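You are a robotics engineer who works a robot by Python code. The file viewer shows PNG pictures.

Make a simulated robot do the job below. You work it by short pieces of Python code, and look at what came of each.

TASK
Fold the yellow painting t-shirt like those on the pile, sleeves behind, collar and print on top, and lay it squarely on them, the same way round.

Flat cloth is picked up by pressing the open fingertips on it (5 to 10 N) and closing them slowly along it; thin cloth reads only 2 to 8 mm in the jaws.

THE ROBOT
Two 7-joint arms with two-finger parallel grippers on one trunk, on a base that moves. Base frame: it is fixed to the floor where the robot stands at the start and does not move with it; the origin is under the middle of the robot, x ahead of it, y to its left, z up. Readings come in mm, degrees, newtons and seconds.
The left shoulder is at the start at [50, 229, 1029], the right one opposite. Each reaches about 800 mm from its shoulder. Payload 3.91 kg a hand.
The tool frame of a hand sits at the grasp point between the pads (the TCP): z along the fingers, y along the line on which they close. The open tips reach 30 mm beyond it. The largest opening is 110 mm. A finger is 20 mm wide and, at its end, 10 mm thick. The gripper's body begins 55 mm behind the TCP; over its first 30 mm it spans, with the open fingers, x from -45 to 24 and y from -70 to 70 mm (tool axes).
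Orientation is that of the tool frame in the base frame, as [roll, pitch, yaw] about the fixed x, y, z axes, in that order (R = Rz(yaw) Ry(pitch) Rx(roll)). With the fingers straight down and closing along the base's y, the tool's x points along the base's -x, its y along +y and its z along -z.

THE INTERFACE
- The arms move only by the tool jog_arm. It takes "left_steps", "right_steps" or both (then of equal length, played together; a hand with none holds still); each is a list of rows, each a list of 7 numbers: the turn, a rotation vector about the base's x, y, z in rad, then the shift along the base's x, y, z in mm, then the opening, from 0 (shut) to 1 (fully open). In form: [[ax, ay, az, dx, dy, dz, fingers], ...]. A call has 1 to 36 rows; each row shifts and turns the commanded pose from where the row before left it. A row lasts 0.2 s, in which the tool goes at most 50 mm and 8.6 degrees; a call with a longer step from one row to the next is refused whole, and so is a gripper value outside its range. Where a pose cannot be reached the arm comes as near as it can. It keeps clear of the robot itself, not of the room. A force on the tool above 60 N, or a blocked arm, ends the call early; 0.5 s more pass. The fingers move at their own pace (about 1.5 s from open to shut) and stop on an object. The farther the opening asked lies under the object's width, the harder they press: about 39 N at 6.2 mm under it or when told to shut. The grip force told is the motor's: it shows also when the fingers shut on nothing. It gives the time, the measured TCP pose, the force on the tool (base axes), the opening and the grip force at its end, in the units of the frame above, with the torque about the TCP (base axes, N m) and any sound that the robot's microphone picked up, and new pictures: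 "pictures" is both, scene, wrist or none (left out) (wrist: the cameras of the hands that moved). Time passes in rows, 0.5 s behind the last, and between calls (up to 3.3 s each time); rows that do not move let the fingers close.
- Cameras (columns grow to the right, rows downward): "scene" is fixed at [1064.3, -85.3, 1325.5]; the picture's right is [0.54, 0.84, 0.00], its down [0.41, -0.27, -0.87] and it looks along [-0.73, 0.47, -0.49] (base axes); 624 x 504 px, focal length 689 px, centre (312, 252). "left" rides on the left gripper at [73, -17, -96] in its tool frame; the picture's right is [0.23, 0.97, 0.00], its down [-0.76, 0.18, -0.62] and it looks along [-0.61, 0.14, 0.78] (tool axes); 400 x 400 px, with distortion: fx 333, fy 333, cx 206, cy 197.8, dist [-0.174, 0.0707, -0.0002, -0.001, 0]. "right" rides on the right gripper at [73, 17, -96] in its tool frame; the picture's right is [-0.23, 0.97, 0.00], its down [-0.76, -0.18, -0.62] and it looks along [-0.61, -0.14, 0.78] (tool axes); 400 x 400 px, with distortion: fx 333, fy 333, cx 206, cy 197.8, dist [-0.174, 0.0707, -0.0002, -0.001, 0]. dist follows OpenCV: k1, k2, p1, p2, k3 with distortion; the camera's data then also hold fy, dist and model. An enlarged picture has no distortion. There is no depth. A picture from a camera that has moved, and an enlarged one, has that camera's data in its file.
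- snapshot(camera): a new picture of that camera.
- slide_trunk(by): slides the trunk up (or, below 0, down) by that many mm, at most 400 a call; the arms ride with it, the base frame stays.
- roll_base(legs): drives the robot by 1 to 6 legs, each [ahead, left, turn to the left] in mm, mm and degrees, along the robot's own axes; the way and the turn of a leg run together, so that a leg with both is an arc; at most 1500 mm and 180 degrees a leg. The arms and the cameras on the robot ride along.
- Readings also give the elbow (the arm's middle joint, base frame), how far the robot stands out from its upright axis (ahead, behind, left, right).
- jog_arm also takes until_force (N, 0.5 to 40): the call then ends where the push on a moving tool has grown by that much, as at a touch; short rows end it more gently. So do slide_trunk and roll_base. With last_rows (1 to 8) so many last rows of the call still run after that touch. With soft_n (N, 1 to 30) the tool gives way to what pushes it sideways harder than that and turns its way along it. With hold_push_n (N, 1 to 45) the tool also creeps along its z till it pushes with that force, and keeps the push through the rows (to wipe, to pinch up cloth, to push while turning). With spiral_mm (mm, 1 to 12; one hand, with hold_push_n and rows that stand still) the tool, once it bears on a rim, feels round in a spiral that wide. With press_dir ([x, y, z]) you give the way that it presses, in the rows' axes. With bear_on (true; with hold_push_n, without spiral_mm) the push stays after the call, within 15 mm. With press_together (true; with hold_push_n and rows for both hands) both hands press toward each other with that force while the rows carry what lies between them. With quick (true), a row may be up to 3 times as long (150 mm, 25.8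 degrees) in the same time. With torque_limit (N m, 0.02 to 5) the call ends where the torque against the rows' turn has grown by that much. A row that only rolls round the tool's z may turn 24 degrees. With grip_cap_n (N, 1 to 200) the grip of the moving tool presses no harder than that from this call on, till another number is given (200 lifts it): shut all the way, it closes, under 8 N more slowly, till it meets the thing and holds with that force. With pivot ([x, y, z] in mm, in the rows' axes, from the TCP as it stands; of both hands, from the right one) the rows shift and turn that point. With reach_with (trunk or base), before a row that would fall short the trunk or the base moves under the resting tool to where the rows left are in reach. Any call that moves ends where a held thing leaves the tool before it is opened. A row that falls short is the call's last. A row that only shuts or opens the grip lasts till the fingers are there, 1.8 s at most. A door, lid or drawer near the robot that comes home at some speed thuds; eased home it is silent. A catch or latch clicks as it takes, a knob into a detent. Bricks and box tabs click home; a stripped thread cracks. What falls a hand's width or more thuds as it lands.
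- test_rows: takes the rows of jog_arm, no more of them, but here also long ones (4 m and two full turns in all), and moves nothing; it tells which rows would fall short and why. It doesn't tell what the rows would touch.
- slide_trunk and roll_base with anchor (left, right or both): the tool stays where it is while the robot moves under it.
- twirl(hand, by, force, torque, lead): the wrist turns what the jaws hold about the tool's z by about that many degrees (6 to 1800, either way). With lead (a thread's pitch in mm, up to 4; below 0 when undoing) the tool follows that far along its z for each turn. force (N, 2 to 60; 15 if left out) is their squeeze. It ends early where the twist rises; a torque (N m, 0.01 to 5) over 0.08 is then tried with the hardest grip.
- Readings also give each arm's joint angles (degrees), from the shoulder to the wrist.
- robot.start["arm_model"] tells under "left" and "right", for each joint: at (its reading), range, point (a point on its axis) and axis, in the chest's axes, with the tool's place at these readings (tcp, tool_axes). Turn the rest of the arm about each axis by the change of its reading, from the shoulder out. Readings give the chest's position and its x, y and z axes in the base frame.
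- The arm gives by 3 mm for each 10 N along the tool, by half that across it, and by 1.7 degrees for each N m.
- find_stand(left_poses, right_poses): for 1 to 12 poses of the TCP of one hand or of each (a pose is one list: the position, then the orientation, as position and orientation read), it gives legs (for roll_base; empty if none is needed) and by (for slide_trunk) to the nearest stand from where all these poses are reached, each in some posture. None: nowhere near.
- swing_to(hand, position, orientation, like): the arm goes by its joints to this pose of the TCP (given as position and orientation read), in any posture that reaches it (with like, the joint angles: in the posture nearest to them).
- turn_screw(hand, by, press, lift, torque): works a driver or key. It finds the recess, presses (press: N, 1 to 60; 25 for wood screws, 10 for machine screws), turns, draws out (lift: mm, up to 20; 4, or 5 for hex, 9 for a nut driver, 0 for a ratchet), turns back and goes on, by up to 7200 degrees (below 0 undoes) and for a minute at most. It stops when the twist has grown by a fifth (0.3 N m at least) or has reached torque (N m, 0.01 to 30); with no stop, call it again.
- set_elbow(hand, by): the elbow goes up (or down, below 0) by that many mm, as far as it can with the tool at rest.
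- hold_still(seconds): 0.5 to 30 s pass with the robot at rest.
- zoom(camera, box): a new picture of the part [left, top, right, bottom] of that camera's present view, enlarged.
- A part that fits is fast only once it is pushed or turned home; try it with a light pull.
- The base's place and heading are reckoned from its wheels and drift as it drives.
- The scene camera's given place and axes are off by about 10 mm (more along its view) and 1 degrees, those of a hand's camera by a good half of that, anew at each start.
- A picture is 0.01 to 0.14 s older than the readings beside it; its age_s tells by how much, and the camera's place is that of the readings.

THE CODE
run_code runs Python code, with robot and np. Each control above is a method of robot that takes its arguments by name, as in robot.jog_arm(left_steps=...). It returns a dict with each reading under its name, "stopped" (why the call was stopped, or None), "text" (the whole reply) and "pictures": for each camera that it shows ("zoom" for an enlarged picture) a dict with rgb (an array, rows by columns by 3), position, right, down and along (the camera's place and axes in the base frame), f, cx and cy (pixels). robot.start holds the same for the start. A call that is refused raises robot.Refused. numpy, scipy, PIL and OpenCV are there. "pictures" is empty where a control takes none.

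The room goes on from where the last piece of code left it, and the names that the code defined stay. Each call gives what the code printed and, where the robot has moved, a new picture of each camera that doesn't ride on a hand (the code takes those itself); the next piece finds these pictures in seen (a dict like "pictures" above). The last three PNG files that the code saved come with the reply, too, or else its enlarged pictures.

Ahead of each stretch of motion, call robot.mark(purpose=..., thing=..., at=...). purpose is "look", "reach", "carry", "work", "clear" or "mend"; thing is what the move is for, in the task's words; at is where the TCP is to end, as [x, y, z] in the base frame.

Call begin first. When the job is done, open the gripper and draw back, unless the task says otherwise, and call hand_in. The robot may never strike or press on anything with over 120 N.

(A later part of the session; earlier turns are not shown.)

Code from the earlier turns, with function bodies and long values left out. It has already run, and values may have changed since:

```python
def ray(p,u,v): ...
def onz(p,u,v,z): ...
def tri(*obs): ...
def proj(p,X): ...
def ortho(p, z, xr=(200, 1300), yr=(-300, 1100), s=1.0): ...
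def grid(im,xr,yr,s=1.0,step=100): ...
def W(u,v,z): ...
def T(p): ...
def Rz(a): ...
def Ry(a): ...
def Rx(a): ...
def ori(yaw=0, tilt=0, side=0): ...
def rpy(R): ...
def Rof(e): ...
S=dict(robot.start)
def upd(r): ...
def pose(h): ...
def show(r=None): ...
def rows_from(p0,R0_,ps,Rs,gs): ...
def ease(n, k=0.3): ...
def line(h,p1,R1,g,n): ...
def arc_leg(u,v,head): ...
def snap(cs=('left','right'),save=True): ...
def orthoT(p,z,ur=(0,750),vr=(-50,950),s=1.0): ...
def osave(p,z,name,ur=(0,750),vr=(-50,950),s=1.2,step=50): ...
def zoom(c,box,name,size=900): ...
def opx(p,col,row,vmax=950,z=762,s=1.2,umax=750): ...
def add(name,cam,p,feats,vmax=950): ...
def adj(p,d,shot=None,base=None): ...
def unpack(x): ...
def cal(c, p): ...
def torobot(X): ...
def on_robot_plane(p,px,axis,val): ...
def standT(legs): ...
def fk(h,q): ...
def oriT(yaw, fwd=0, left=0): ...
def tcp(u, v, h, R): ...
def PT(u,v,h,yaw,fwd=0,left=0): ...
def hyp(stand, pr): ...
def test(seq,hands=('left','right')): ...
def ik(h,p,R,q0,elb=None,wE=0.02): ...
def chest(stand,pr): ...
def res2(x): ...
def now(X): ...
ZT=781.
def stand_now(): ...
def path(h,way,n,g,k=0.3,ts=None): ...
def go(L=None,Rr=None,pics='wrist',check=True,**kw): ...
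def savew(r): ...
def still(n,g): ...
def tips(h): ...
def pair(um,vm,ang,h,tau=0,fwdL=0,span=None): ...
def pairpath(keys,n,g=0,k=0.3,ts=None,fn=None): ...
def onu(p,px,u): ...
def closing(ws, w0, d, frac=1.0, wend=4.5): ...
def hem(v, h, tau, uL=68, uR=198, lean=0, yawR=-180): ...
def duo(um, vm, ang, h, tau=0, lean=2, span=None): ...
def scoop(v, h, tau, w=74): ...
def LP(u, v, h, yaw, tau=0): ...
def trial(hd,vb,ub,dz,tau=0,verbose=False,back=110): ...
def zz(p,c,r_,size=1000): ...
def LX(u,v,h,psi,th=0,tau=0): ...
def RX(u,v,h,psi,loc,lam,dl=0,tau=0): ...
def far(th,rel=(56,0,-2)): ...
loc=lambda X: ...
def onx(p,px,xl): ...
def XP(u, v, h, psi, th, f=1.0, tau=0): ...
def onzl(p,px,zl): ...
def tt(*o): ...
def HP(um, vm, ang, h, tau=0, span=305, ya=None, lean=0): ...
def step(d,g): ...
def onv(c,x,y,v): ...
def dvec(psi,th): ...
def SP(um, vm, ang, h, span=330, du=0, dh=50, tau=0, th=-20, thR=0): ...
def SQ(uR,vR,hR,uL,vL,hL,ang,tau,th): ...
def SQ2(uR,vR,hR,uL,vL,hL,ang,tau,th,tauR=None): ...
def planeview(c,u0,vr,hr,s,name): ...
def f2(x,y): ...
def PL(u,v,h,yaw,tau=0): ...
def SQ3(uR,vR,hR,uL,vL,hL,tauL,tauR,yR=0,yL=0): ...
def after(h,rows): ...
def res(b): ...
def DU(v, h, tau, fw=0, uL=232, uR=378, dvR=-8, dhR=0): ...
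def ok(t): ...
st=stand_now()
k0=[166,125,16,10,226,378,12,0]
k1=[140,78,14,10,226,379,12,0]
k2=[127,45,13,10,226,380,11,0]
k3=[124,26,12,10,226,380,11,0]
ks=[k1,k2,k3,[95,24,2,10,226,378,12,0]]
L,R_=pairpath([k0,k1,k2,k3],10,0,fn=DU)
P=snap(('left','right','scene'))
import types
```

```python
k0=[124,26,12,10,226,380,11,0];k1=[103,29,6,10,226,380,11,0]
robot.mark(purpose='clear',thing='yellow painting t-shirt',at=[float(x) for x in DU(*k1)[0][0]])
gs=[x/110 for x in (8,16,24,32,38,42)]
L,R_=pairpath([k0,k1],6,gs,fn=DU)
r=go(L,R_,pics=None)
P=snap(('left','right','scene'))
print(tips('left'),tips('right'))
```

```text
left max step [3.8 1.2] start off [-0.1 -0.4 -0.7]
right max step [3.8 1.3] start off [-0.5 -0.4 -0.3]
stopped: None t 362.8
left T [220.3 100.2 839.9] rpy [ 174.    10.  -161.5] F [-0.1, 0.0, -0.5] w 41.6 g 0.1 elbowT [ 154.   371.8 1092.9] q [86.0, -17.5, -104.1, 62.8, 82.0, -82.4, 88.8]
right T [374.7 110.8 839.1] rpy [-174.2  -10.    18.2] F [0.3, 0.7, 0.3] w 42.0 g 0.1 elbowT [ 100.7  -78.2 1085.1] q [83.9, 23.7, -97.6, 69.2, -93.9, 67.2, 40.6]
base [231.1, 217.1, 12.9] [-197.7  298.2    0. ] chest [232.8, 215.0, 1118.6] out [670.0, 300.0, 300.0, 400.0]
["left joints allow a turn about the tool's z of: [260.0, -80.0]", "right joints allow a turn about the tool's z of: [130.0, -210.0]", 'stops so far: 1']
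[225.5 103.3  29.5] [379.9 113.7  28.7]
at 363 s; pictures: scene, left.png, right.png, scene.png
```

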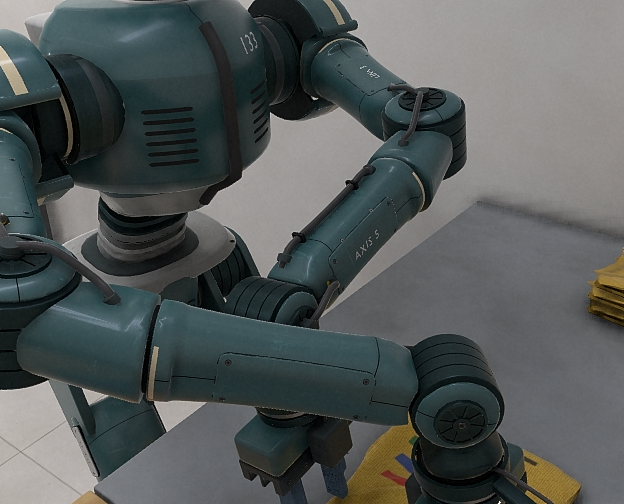

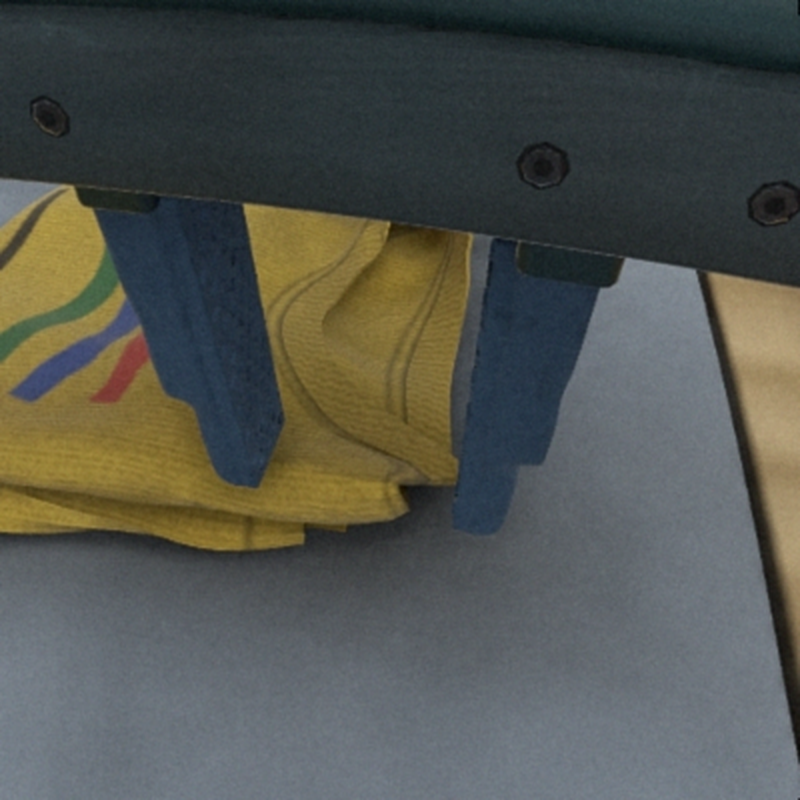

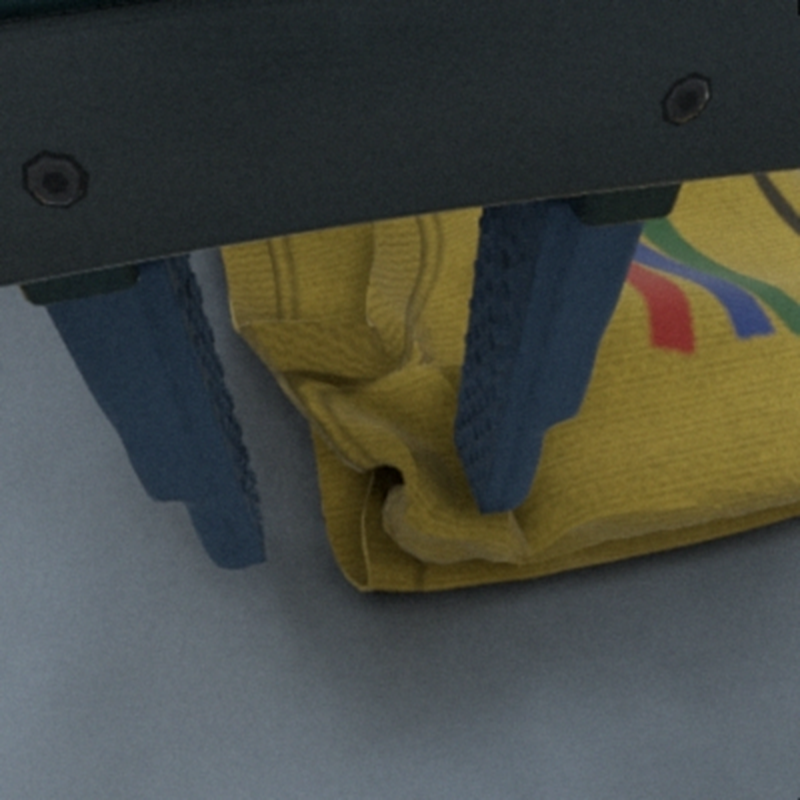

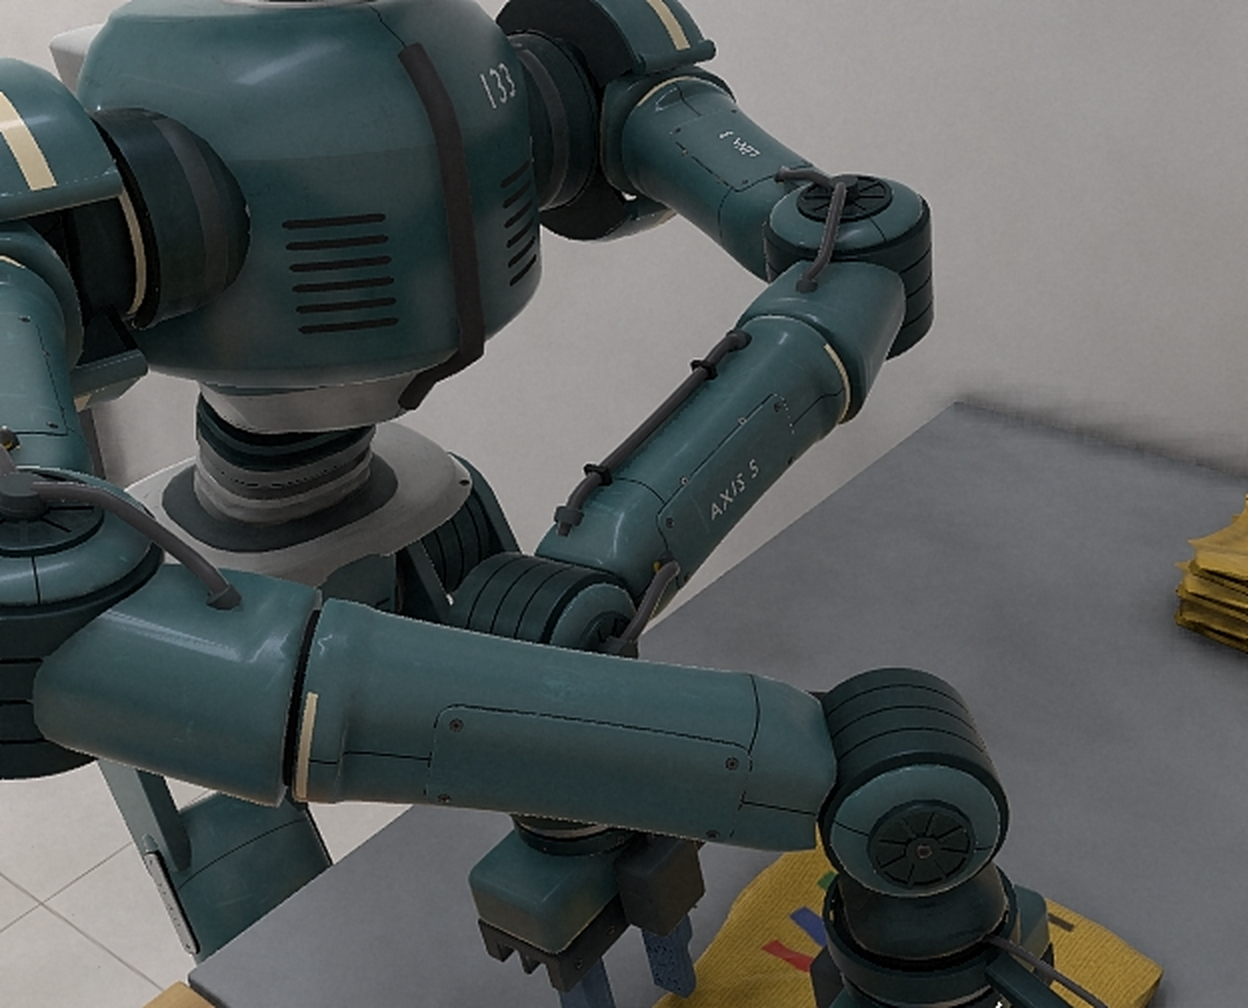

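```python
a=f2(180,200);b=f2(620,640)
box=[int(min(a[0],b[0])),int(min(a[1],b[1])),int(max(a[0],b[0])),int(max(a[1],b[1]))];print(box)
zr=zoom('right',box,'zr.png',900)
osave(cal('right',P['right']),ZT+18,'oR.png',ur=(240,440),vr=(40,280),s=4,step=20)
osave(cal('left',P['left']),ZT+18,'oL.png',ur=(180,380),vr=(40,280),s=4,step=20)
```

```text
[89, 79, 309, 299]
at 363 s; pictures: zr.png, oR.png, oL.png
```

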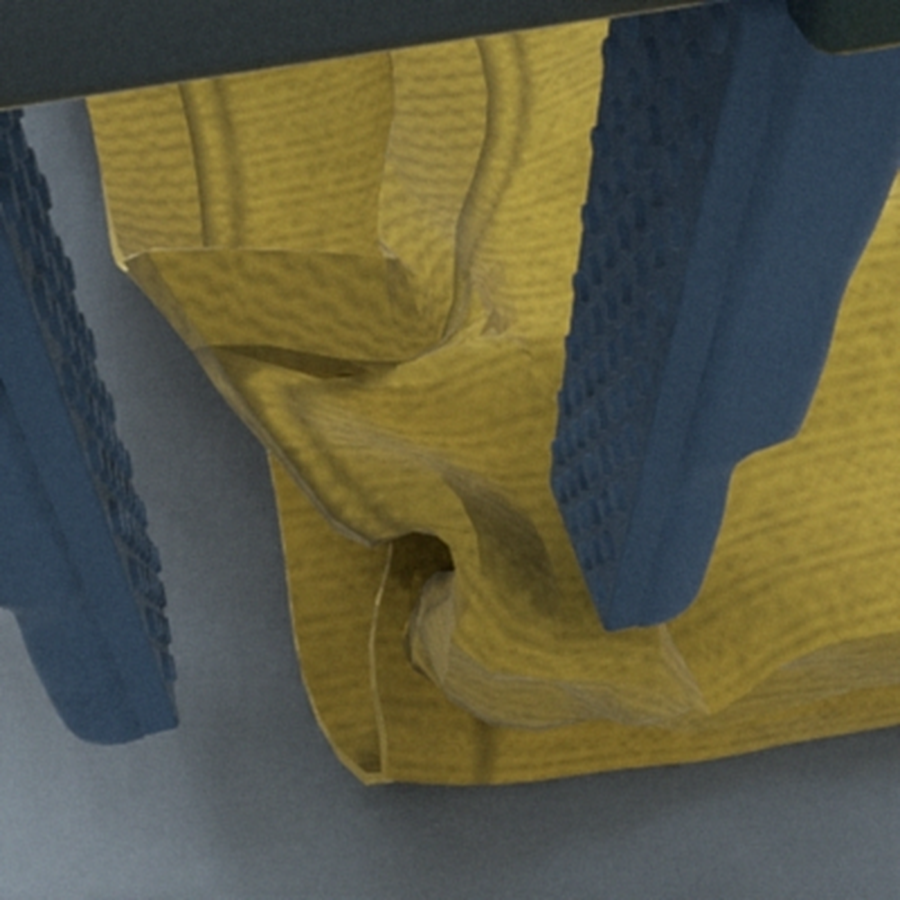

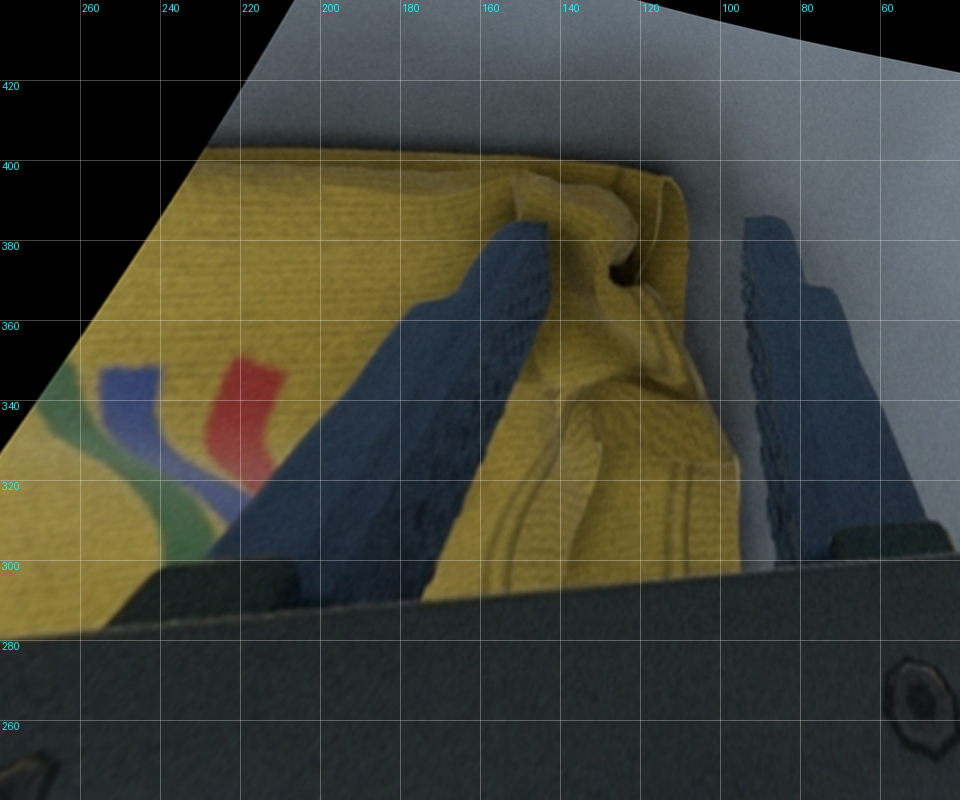

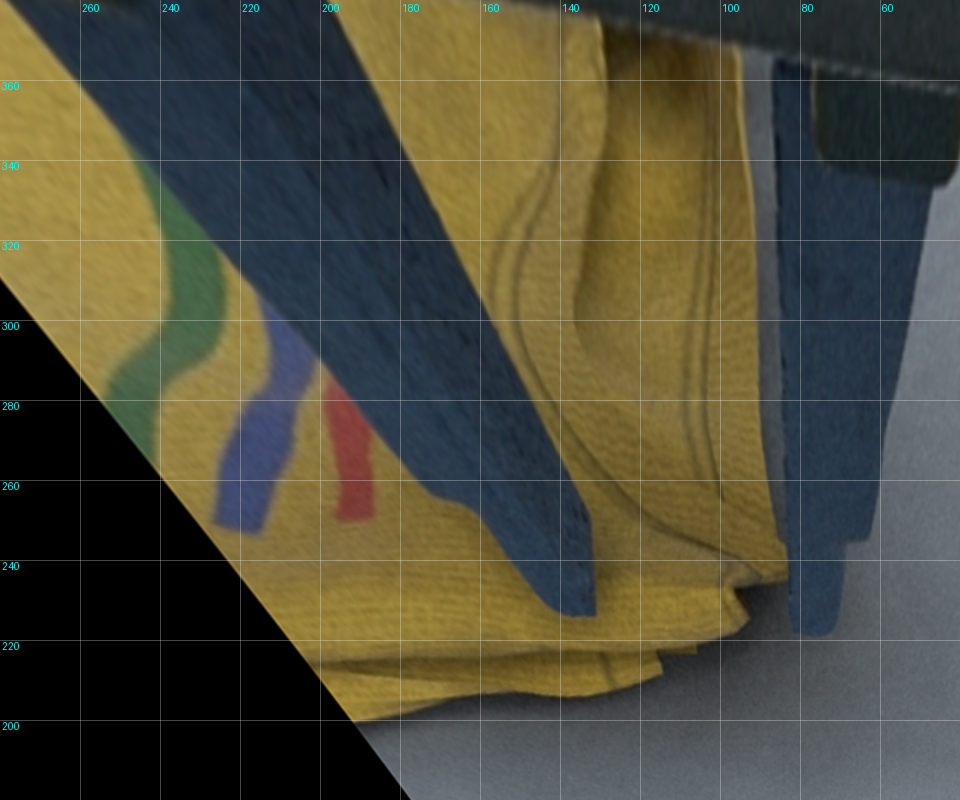

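```python
def FP(cu,cv,psi,h,fL=0,lL=0,fR=0,lR=0,d=75,dhR=0):
    a=np.radians(psi);n=np.array([-np.sin(a),np.cos(a)])*d
    RL=oriT(psi-90,fL,lL);RR=oriT(psi-270,fR,lR)
    return [(tcp(cu+n[0],cv+n[1],h,RL),RL),(tcp(cu-n[0],cv-n[1],h+dhR,RR),RR)]
def evalseq(seq):
    qL=np.array(S['left_joint angles']);qR=np.array(S['right_joint angles'])
    for s,k in seq:
        ps=FP(*k);o=[]
        M=Rz(s[2]+19.5);b=W(s[0],s[1],1029.2+s[3])
        p,R=chest(s,ps[0]);qL,eL=ik('left',p,R,qL,np.array([200,700,50.]),0.004);ptL=fk('left',qL)[2]
        p,R=chest(s,ps[1]);qR,eR=ik('right',p,R,qR,np.array([400,-600,0.]),0.004);ptR=fk('right',qR)[2]
        cam=T(ps[0][0]+ps[0][1]@np.array([98,-17,-96.]))
        print(s[:3],k[:4],'eL %.0f eR %.0f'%(eL,eR),'DL %.0f DR %.0f'%(np.linalg.norm(ptL[5]-ptL[1]),np.linalg.norm(ptR[5]-ptR[1])),'elbow v %.0f'%T(M@ptL[3]+b)[1],'cam v %.0f'%cam[1],'j7',qL[6].round(),qR[6].round(),'j5',qL[4].round(),qR[4].round(),'wrists',np.linalg.norm(ptL[5]-ptR[5]).round())
    print(test([(s,*FP(*k)) for s,k in seq]))
SA=(-250,330,20,90);SB=(-135,420,12,90)
seq=[(SA,(305,297,90,60,5,-3,0,-3)),(SA,(305,297,90,3,5,-5,0,-5)),(SA,(270,390,95,70,0,0,0,0)),(SA,(205,520,95,85,0,0,0,0)),(SA,(190,640,75,90,0,3,5,6)),(SA,(235,705,45,95,0,5,14,14)),(SA,(290,718,17,100,5,6,18,18)),(SA,(330,712,3,105,12,8,20,19)),(SB,(490,717,-5,105,13,6,23,16)),(SB,(499,716,-6,75,15,6,24,17)),(SB,(520,714,-6,78,20,7,28,20))]
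evalseq(seq)
```

```text
(-250, 330, 20) (305, 297, 90, 60) eL 0 eR 0 DL 557 DR 538 elbow v 544 cam v 287 j7 56.0 52.0 j5 87.0 -90.0 wrists 169.0
(-250, 330, 20) (305, 297, 90, 3) eL 0 eR 0 DL 563 DR 550 elbow v 544 cam v 291 j7 54.0 52.0 j5 83.0 -90.0 wrists 169.0
(-250, 330, 20) (270, 390, 95, 70) eL 0 eR 0 DL 511 DR 541 elbow v 627 cam v 358 j7 63.0 57.0 j5 90.0 -90.0 wrists 150.0
(-250, 330, 20) (205, 520, 95, 85) eL 0 eR 0 DL 416 DR 566 elbow v 758 cam v 488 j7 64.0 66.0 j5 90.0 -90.0 wrists 150.0
(-250, 330, 20) (190, 640, 75, 90) eL 0 eR 0 DL 409 DR 594 elbow v 828 cam v 662 j7 26.0 84.0 j5 88.0 -93.0 wrists 135.0
(-250, 330, 20) (235, 705, 45, 95) eL 0 eR 0 DL 496 DR 591 elbow v 819 cam v 804 j7 -25.0 116.0 j5 89.0 -99.0 wrists 151.0
(-250, 330, 20) (290, 718, 17, 100) eL 0 eR 0 DL 569 DR 582 elbow v 770 cam v 865 j7 -67.0 145.0 j5 89.0 -103.0 wrists 189.0
(-250, 330, 20) (330, 712, 3, 105) eL 0 eR 0 DL 595 DR 583 elbow v 727 cam v 865 j7 -87.0 157.0 j5 88.0 -103.0 wrists 192.0
(-135, 420, 12) (490, 717, -5, 105) eL 0 eR 0 DL 592 DR 579 elbow v 786 cam v 877 j7 -86.0 159.0 j5 88.0 -105.0 wrists 194.0
(-135, 420, 12) (499, 716, -6, 75) eL 0 eR 0 DL 597 DR 583 elbow v 776 cam v 876 j7 -88.0 159.0 j5 88.0 -105.0 wrists 197.0
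(-135, 420, 12) (520, 714, -6, 78) eL 0 eR 0 DL 599 DR 583 elbow v 768 cam v 872 j7 -87.0 158.0 j5 86.0 -106.0 wrists 203.0
every row is in reach
at 363 s; pictures: scene
```

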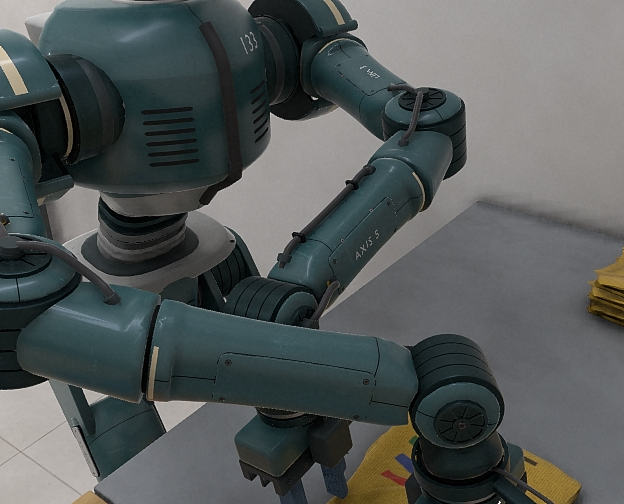

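```python
RRs=DU(0,0,6,10)[1][1]
Lend=PT(214,95,125,-26,3,0);Rend=PT(358,60,125,-206,3,0)
robot.mark(purpose='work',thing='yellow painting t-shirt (smooth the shoulder)',at=[float(x) for x in tcp(391,97,17,RRs)])
R_=path('right',[(tcp(381,112,18,RRs),RRs),(tcp(391,97,17,RRs),RRs),(tcp(392,90,45,RRs),RRs)],11,42/110,ts=[0,3,8,11],k=0.15)
pl,Rl=pose('left')
L=path('left',[(pl+np.array([0,0,35]),Rl)],11,42/110)
r=go(L,R_,pics=None)
P=snap(('right',))
```

```text
stopped: None t 365.8
left T [220.3 100.2 874.3] rpy [ 174.     9.9 -161.4] F [0.2, 0.0, -0.4] w 41.6 g 0.1 elbowT [ 156.3  375.4 1114.9] q [90.2, -16.8, -101.9, 64.7, 85.1, -84.8, 88.9]
right T [386.9  87.  856.1] rpy [-173.8   -9.7   18.6] F [0.5, 0.7, 0.1] w 42.0 g 0.0 elbowT [  98.9  -82.8 1091.1] q [84.9, 24.8, -95.9, 65.5, -91.4, 69.2, 34.7]
base [231.1, 217.1, 12.9] [-197.7  298.2    0. ] chest [232.8, 214.9, 1118.2] out [690.0, 300.0, 300.0, 410.0]
["left joints allow a turn about the tool's z of: [260.0, -80.0]", "right joints allow a turn about the tool's z of: [130.0, -200.0]", 'stops so far: 1']
at 366 s; pictures: scene, right.png
```

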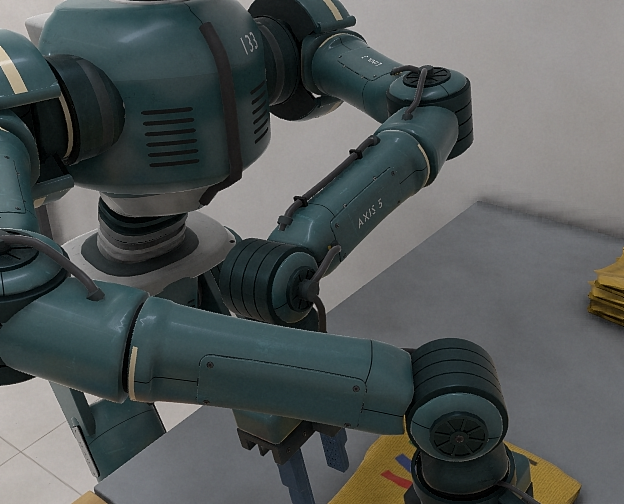

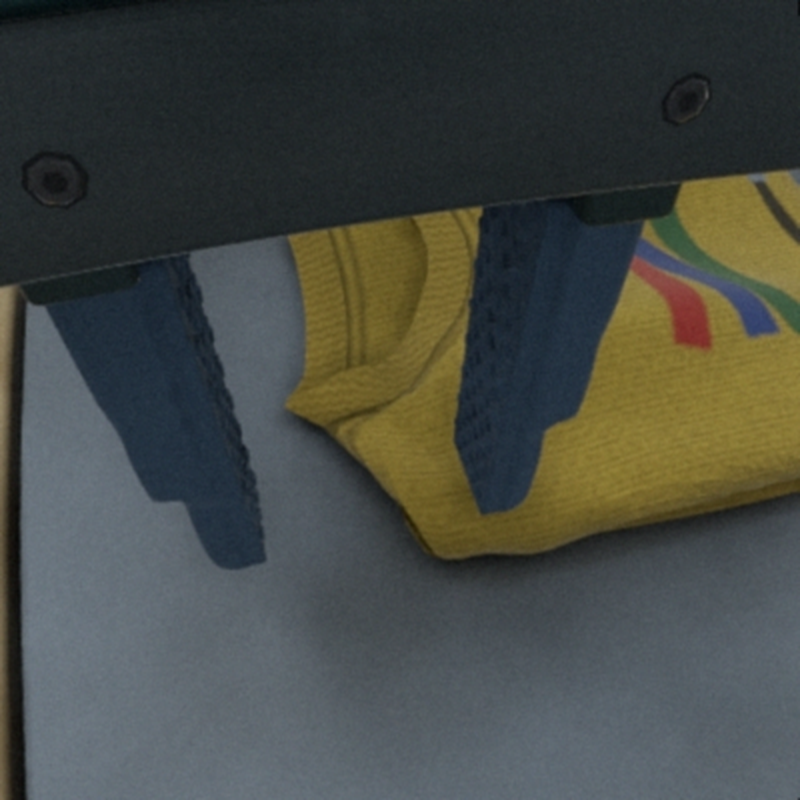

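```python
robot.mark(purpose='reach',thing='yellow painting t-shirt',at=[float(x) for x in Lend[0]])
L=path('left',[Lend],7,(42/110,50/110));R_=path('right',[Rend],7,(42/110,50/110))
r=go(L,R_,pics=None)
P=snap(('left','right','scene'))
print(arc_leg(-250,330,19.5+20))
```

```text
stopped: None t 367.7
left T [212.8  94.7 936.9] rpy [178.8   2.6 173.5] F [0.2, -0.1, -0.3] w 50.8 g 0.1 elbowT [ 164.5  392.8 1134. ] q [93.3, -13.0, -92.5, 66.7, 91.3, -88.0, 60.6]
right T [357.2  60.3 935.9] rpy [-178.6   -2.7   -6.5] F [0.2, 0.4, 0.4] w 51.1 g 0.1 elbowT [  91.4  -98.2 1135.9] q [93.9, 27.9, -95.5, 70.5, -87.3, 85.2, 61.6]
base [231.1, 217.1, 12.9] [-197.7  298.2    0. ] chest [232.8, 214.9, 1118.2] out [660.0, 300.0, 300.0, 420.0]
["left joints allow a turn about the tool's z of: [230.0, -110.0]", "right joints allow a turn about the tool's z of: [110.0, -230.0]", 'stops so far: 1']
[-48.66896202975553, 38.027794593804565, 26.6]
at 368 s; pictures: scene, left.png, right.png, scene.png
```

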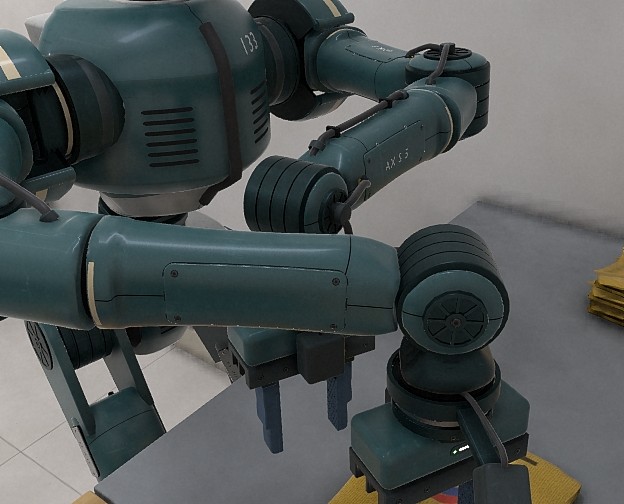

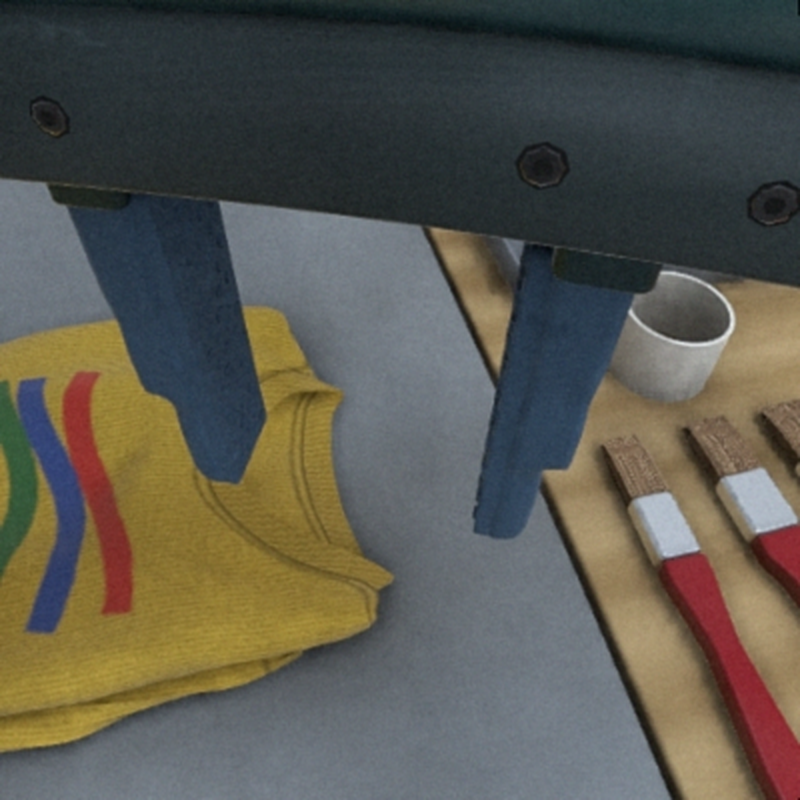

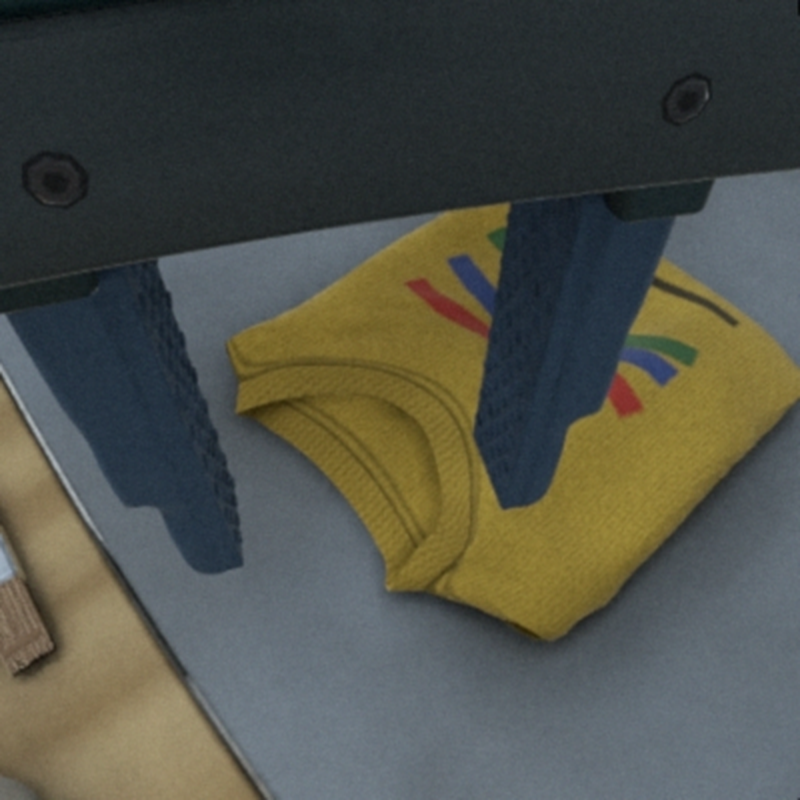

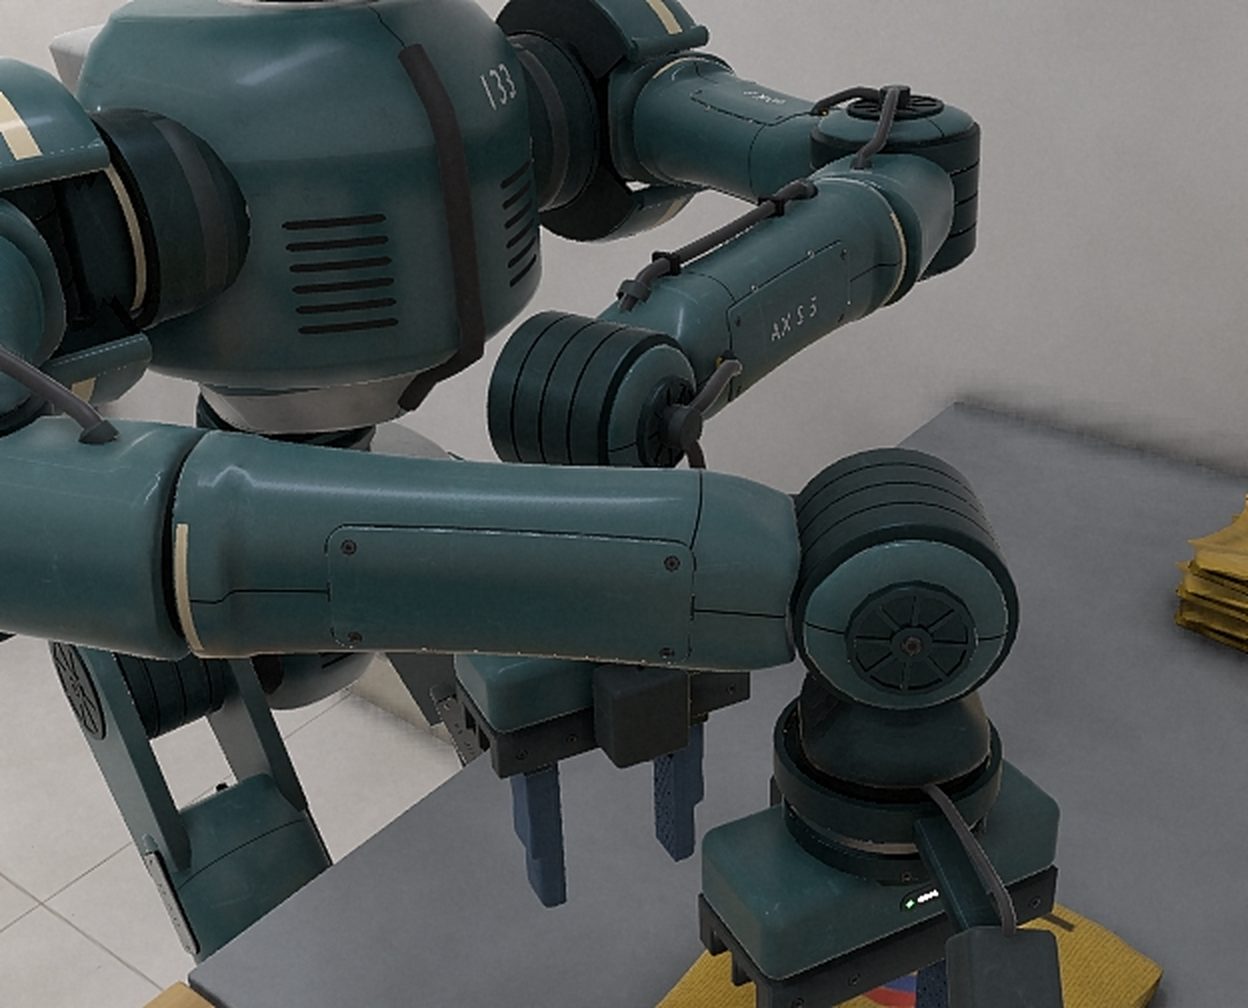

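```python
PS0=P;ST0=list(S['robot x, y, heading']);CH0=list(S['chest position'])
osave(cal('right',P['right']),ZT+15,'oR.png',ur=(170,450),vr=(20,360),s=2.8,step=20)
osave(cal('left',P['left']),ZT+15,'oL.png',ur=(170,450),vr=(20,360),s=2.8,step=20)
ZH0=zoom('scene',[0,220,280,500],'zs.png',1000)
```

```text
at 368 s; pictures: oR.png, oL.png, zs.png
```

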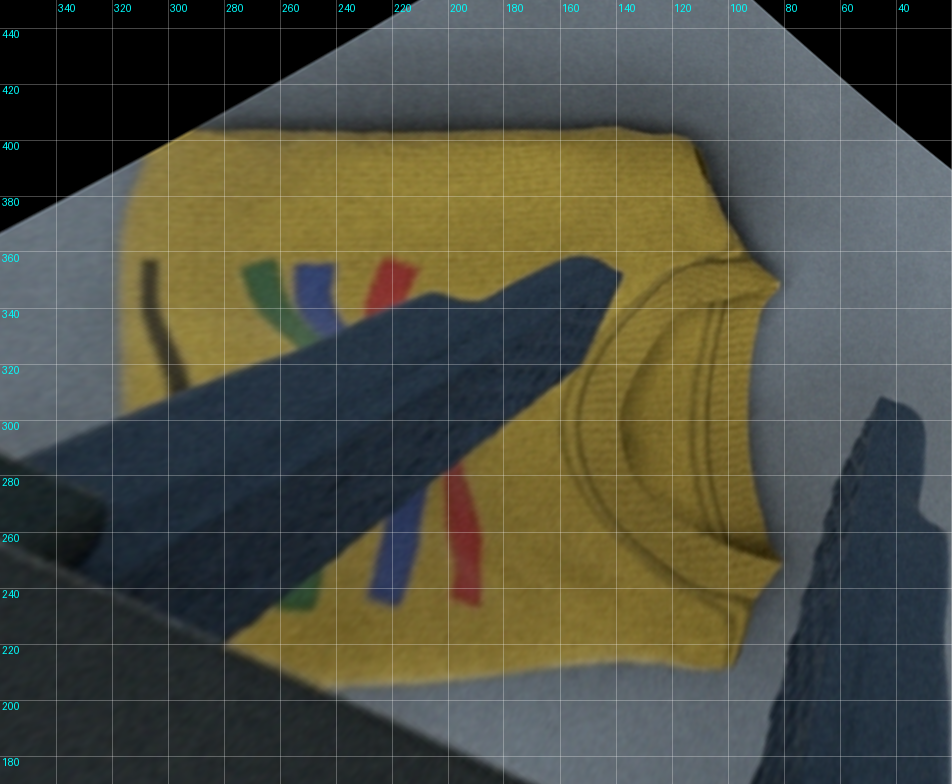

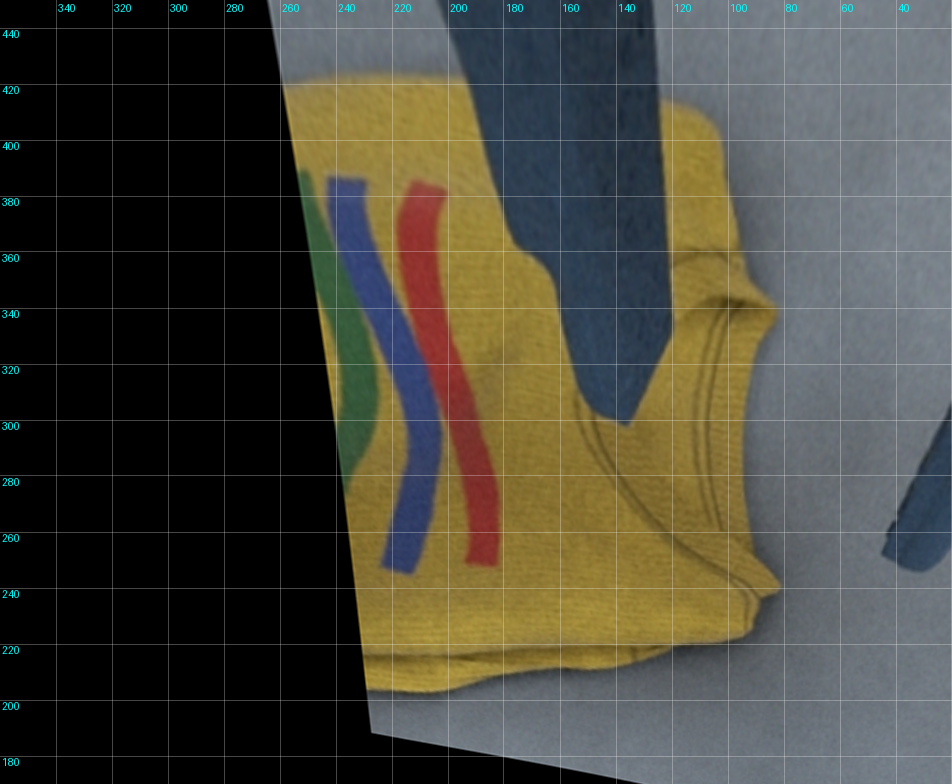

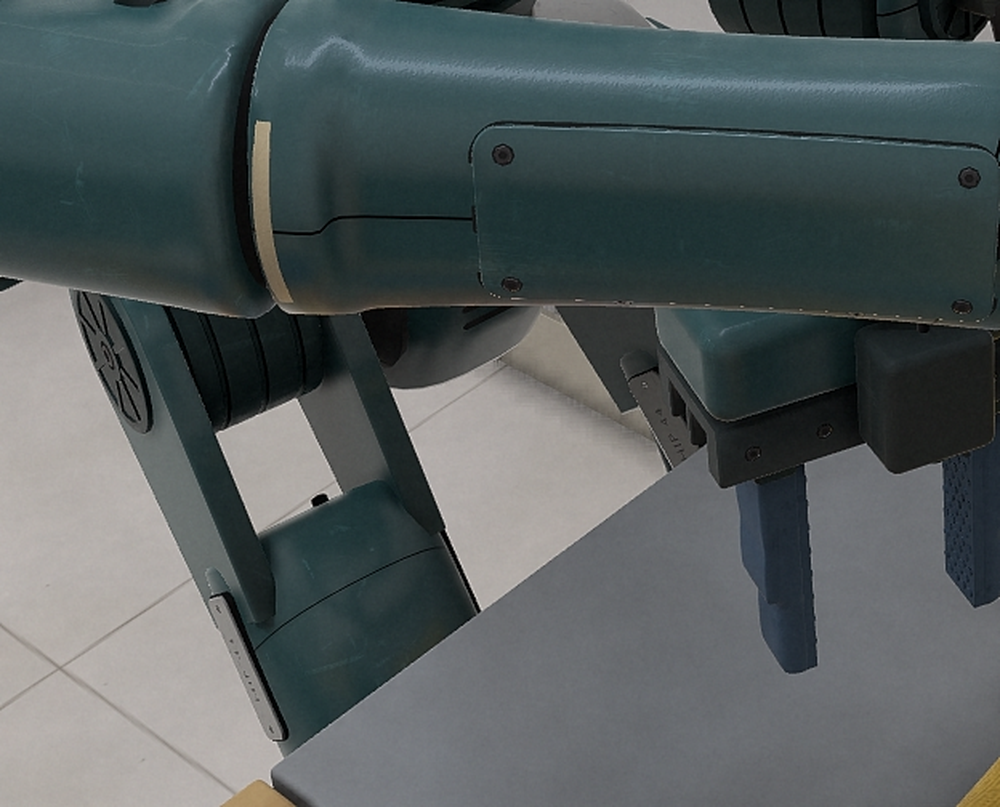

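```python
robot.mark(purpose='reach',thing='yellow painting t-shirt',at=[float(x) for x in W(210,335,ZT+155)])
r=upd(robot.roll_base(legs=[arc_leg(-250,330,19.5+20)]));show(r)
print([l for l in r['text'].split('\n') if 'stop' in l or 'block' in l])
P=snap(('left','right','scene'))
print(tips('left'),tips('right'),stand_now())
```

```text
stopped: None t 369.7
left T [206.9 337.  936.6] rpy [ 178.8    2.6 -159.1] F [0.3, 0.4, -0.1] w 50.8 g 0.0 elbowT [  26.9  579.3 1134.1] q [93.2, -13.0, -92.6, 66.7, 91.3, -88.0, 60.6]
right T [351.  372.5 935.4] rpy [-178.7   -2.8   20.8] F [-0.1, 0.4, 0.3] w 51.1 g 0.0 elbowT [ 187.3  109.8 1135.9] q [93.9, 27.8, -95.5, 70.5, -87.3, 85.2, 61.6]
base [172.0, 230.6, 39.9] [-248.9  330.7    0. ] chest [172.9, 227.7, 1118.4] out [660.0, 300.0, 300.0, 420.0]
['stops so far: 1']
[208.2 337.6 125.6] [352.4 373.2 124.4] (np.float64(-248.9030664059615), np.float64(330.65121129932294), 20.4, 89.20000000000005)
at 370 s; pictures: scene, left.png, right.png, scene.png
```

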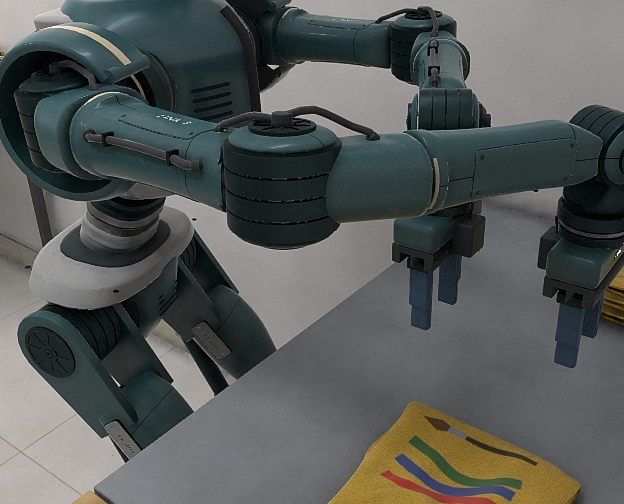

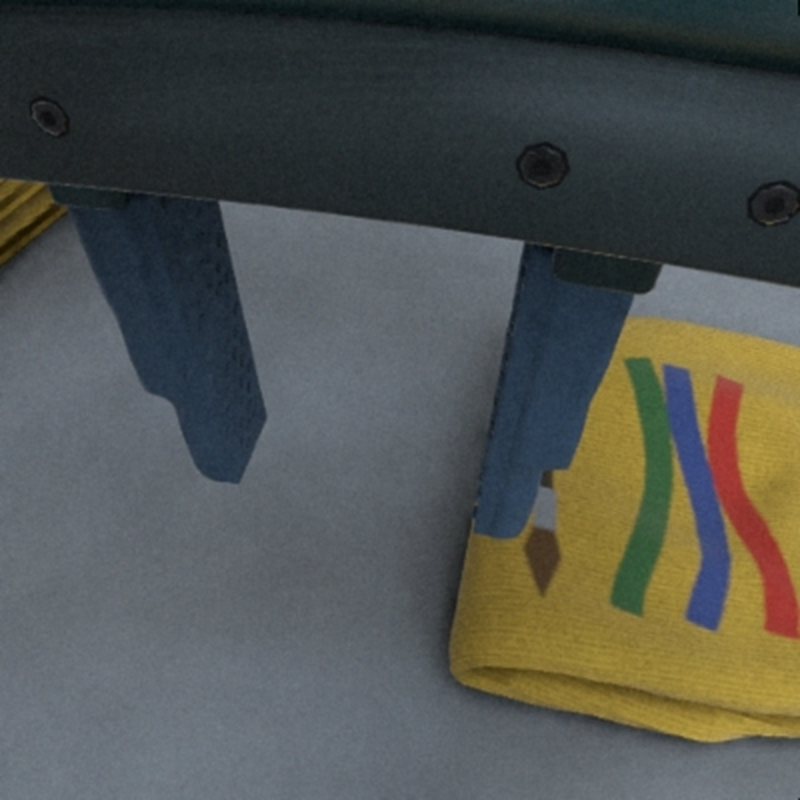

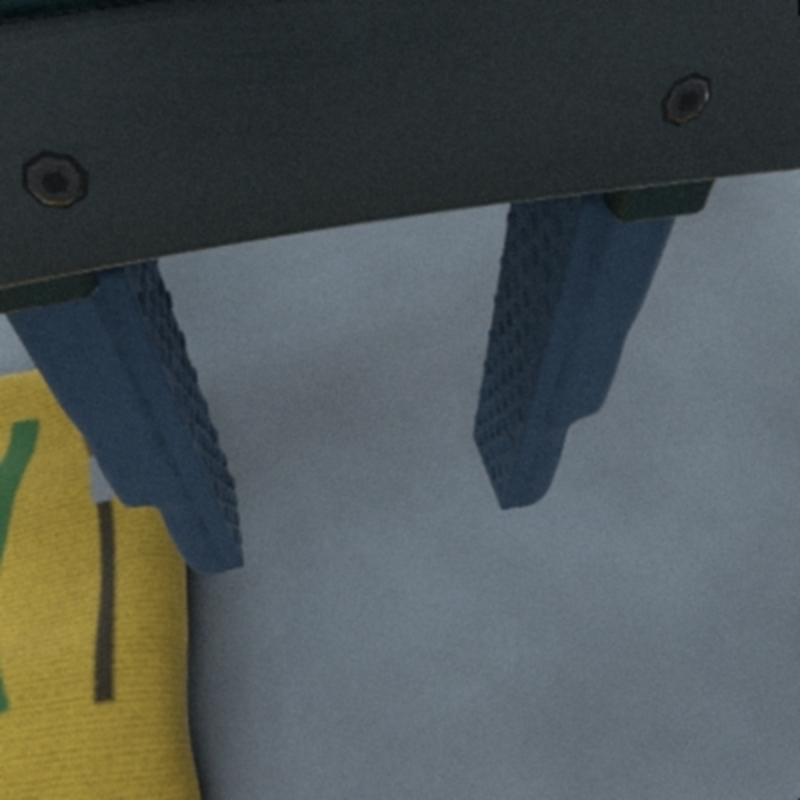

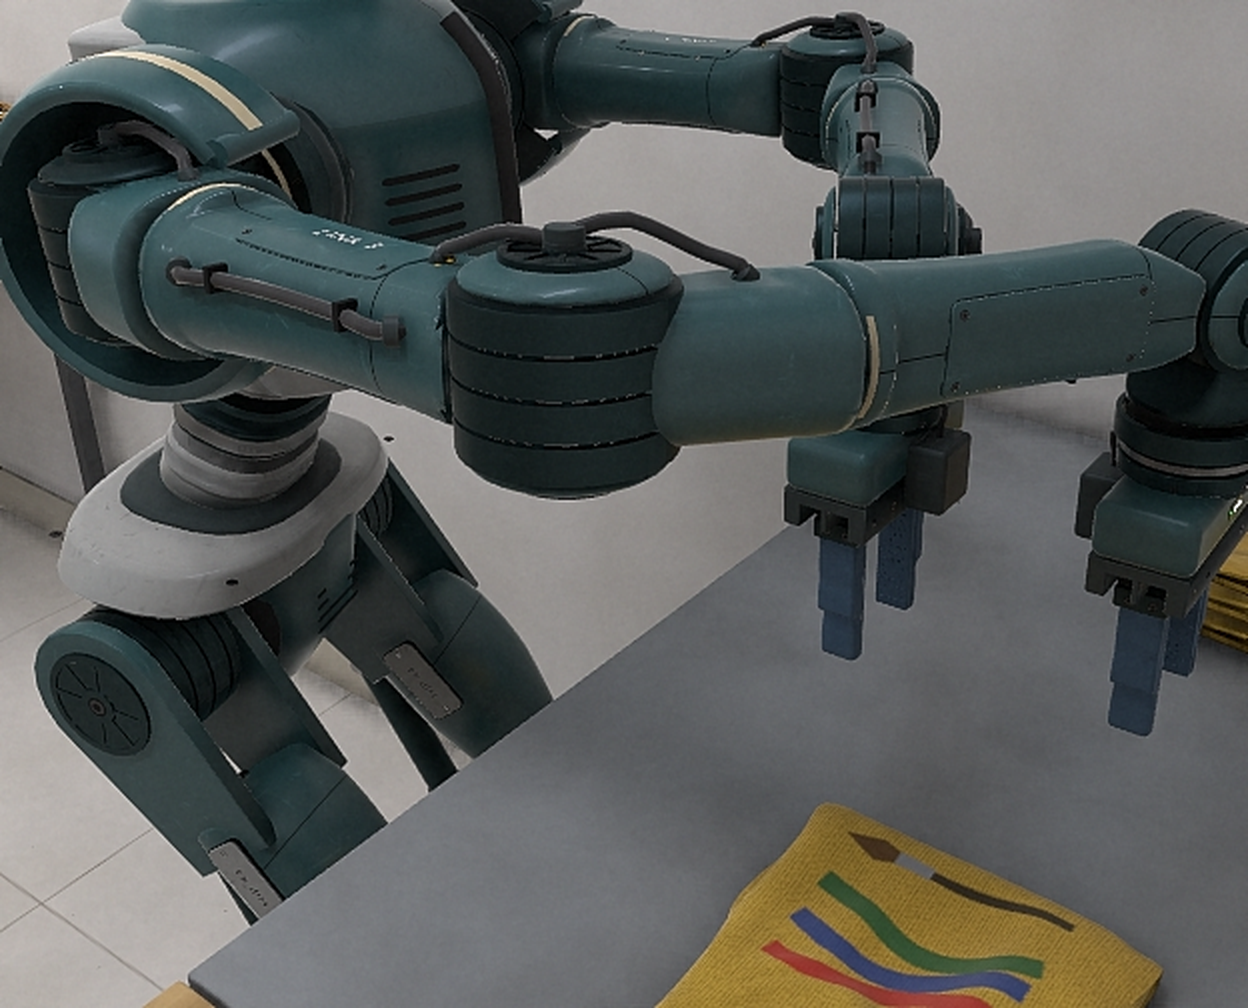

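```python
cl,cr=cal('left',P['left']),cal('right',P['right'])
feat={'brush tip':((543,597),None,(849,833)),'brush end':(None,(104,701),(1074,928)),'green near':((627,611),(26,422),(826,877)),'green far':((638,359),None,(1042,968)),'ferrule':((546,484),(101,501),(934,876)),'red near':((784,635),None,(769,946))}
print('ferrule',tt((cl,*f2(546,484)),(cr,*f2(101,501))))
print('green near',tt((cl,*f2(627,611)),(cr,*f2(26,422))))
osave(cl,ZT+12,'oL.png',ur=(170,450),vr=(160,400),s=3,step=20)
osave(cr,ZT+12,'oR.png',ur=(170,450),vr=(160,400),s=3,step=20)
# right leg: triangulate in the robot's frame from the two stands
def rray(p,px,st):
    o,d=ray(p,*px);M=Rz(-st[2]);return M@(o-np.array([st[0],st[1],0])),M@d
def rtri(a,b):
    A=np.zeros((3,3));B=np.zeros(3)
    for o,d in (a,b):
        d=d/np.linalg.norm(d);Q=np.eye(3)-np.outer(d,d);A+=Q;B+=Q@o
    x=np.linalg.solve(A,B);return x.round(),np.linalg.norm(np.cross(x-a[0],a[1]/np.linalg.norm(a[1]))).round(1)
s0=cal('scene',PS0['scene']);s1=cal('scene',P['scene']);ST1=list(S['robot x, y, heading'])
for n,a,b in [('hip hub',(86,706),(97,707)),('plate top',(153,853),(228,845)),('link end',(185,868),(268,842)),('inner link end',(305,818),(345,765))]:
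    print(n,rtri(rray(s0,(a[0]/2,a[1]/2),ST0),rray(s1,(b[0]/2,b[1]/2),ST1)))
ZH1=zoom('scene',[0,180,320,500],'zs.png',1000)
```

```text
ferrule (array([285.4, 287.2,  27.6]), [0.9, 0.9])
green near (array([239.3, 252.1,  23.1]), [1.2, 1.2])
hip hub (array([-107., -169.,  732.]), np.float64(8.0))
plate top (array([  -7., -182.,  651.]), np.float64(0.7))
link end (array([  20., -172.,  651.]), np.float64(1.0))
inner link end (array([ 35., -83., 653.]), np.float64(3.2))
at 370 s; pictures: oL.png, oR.png, zs.png
```

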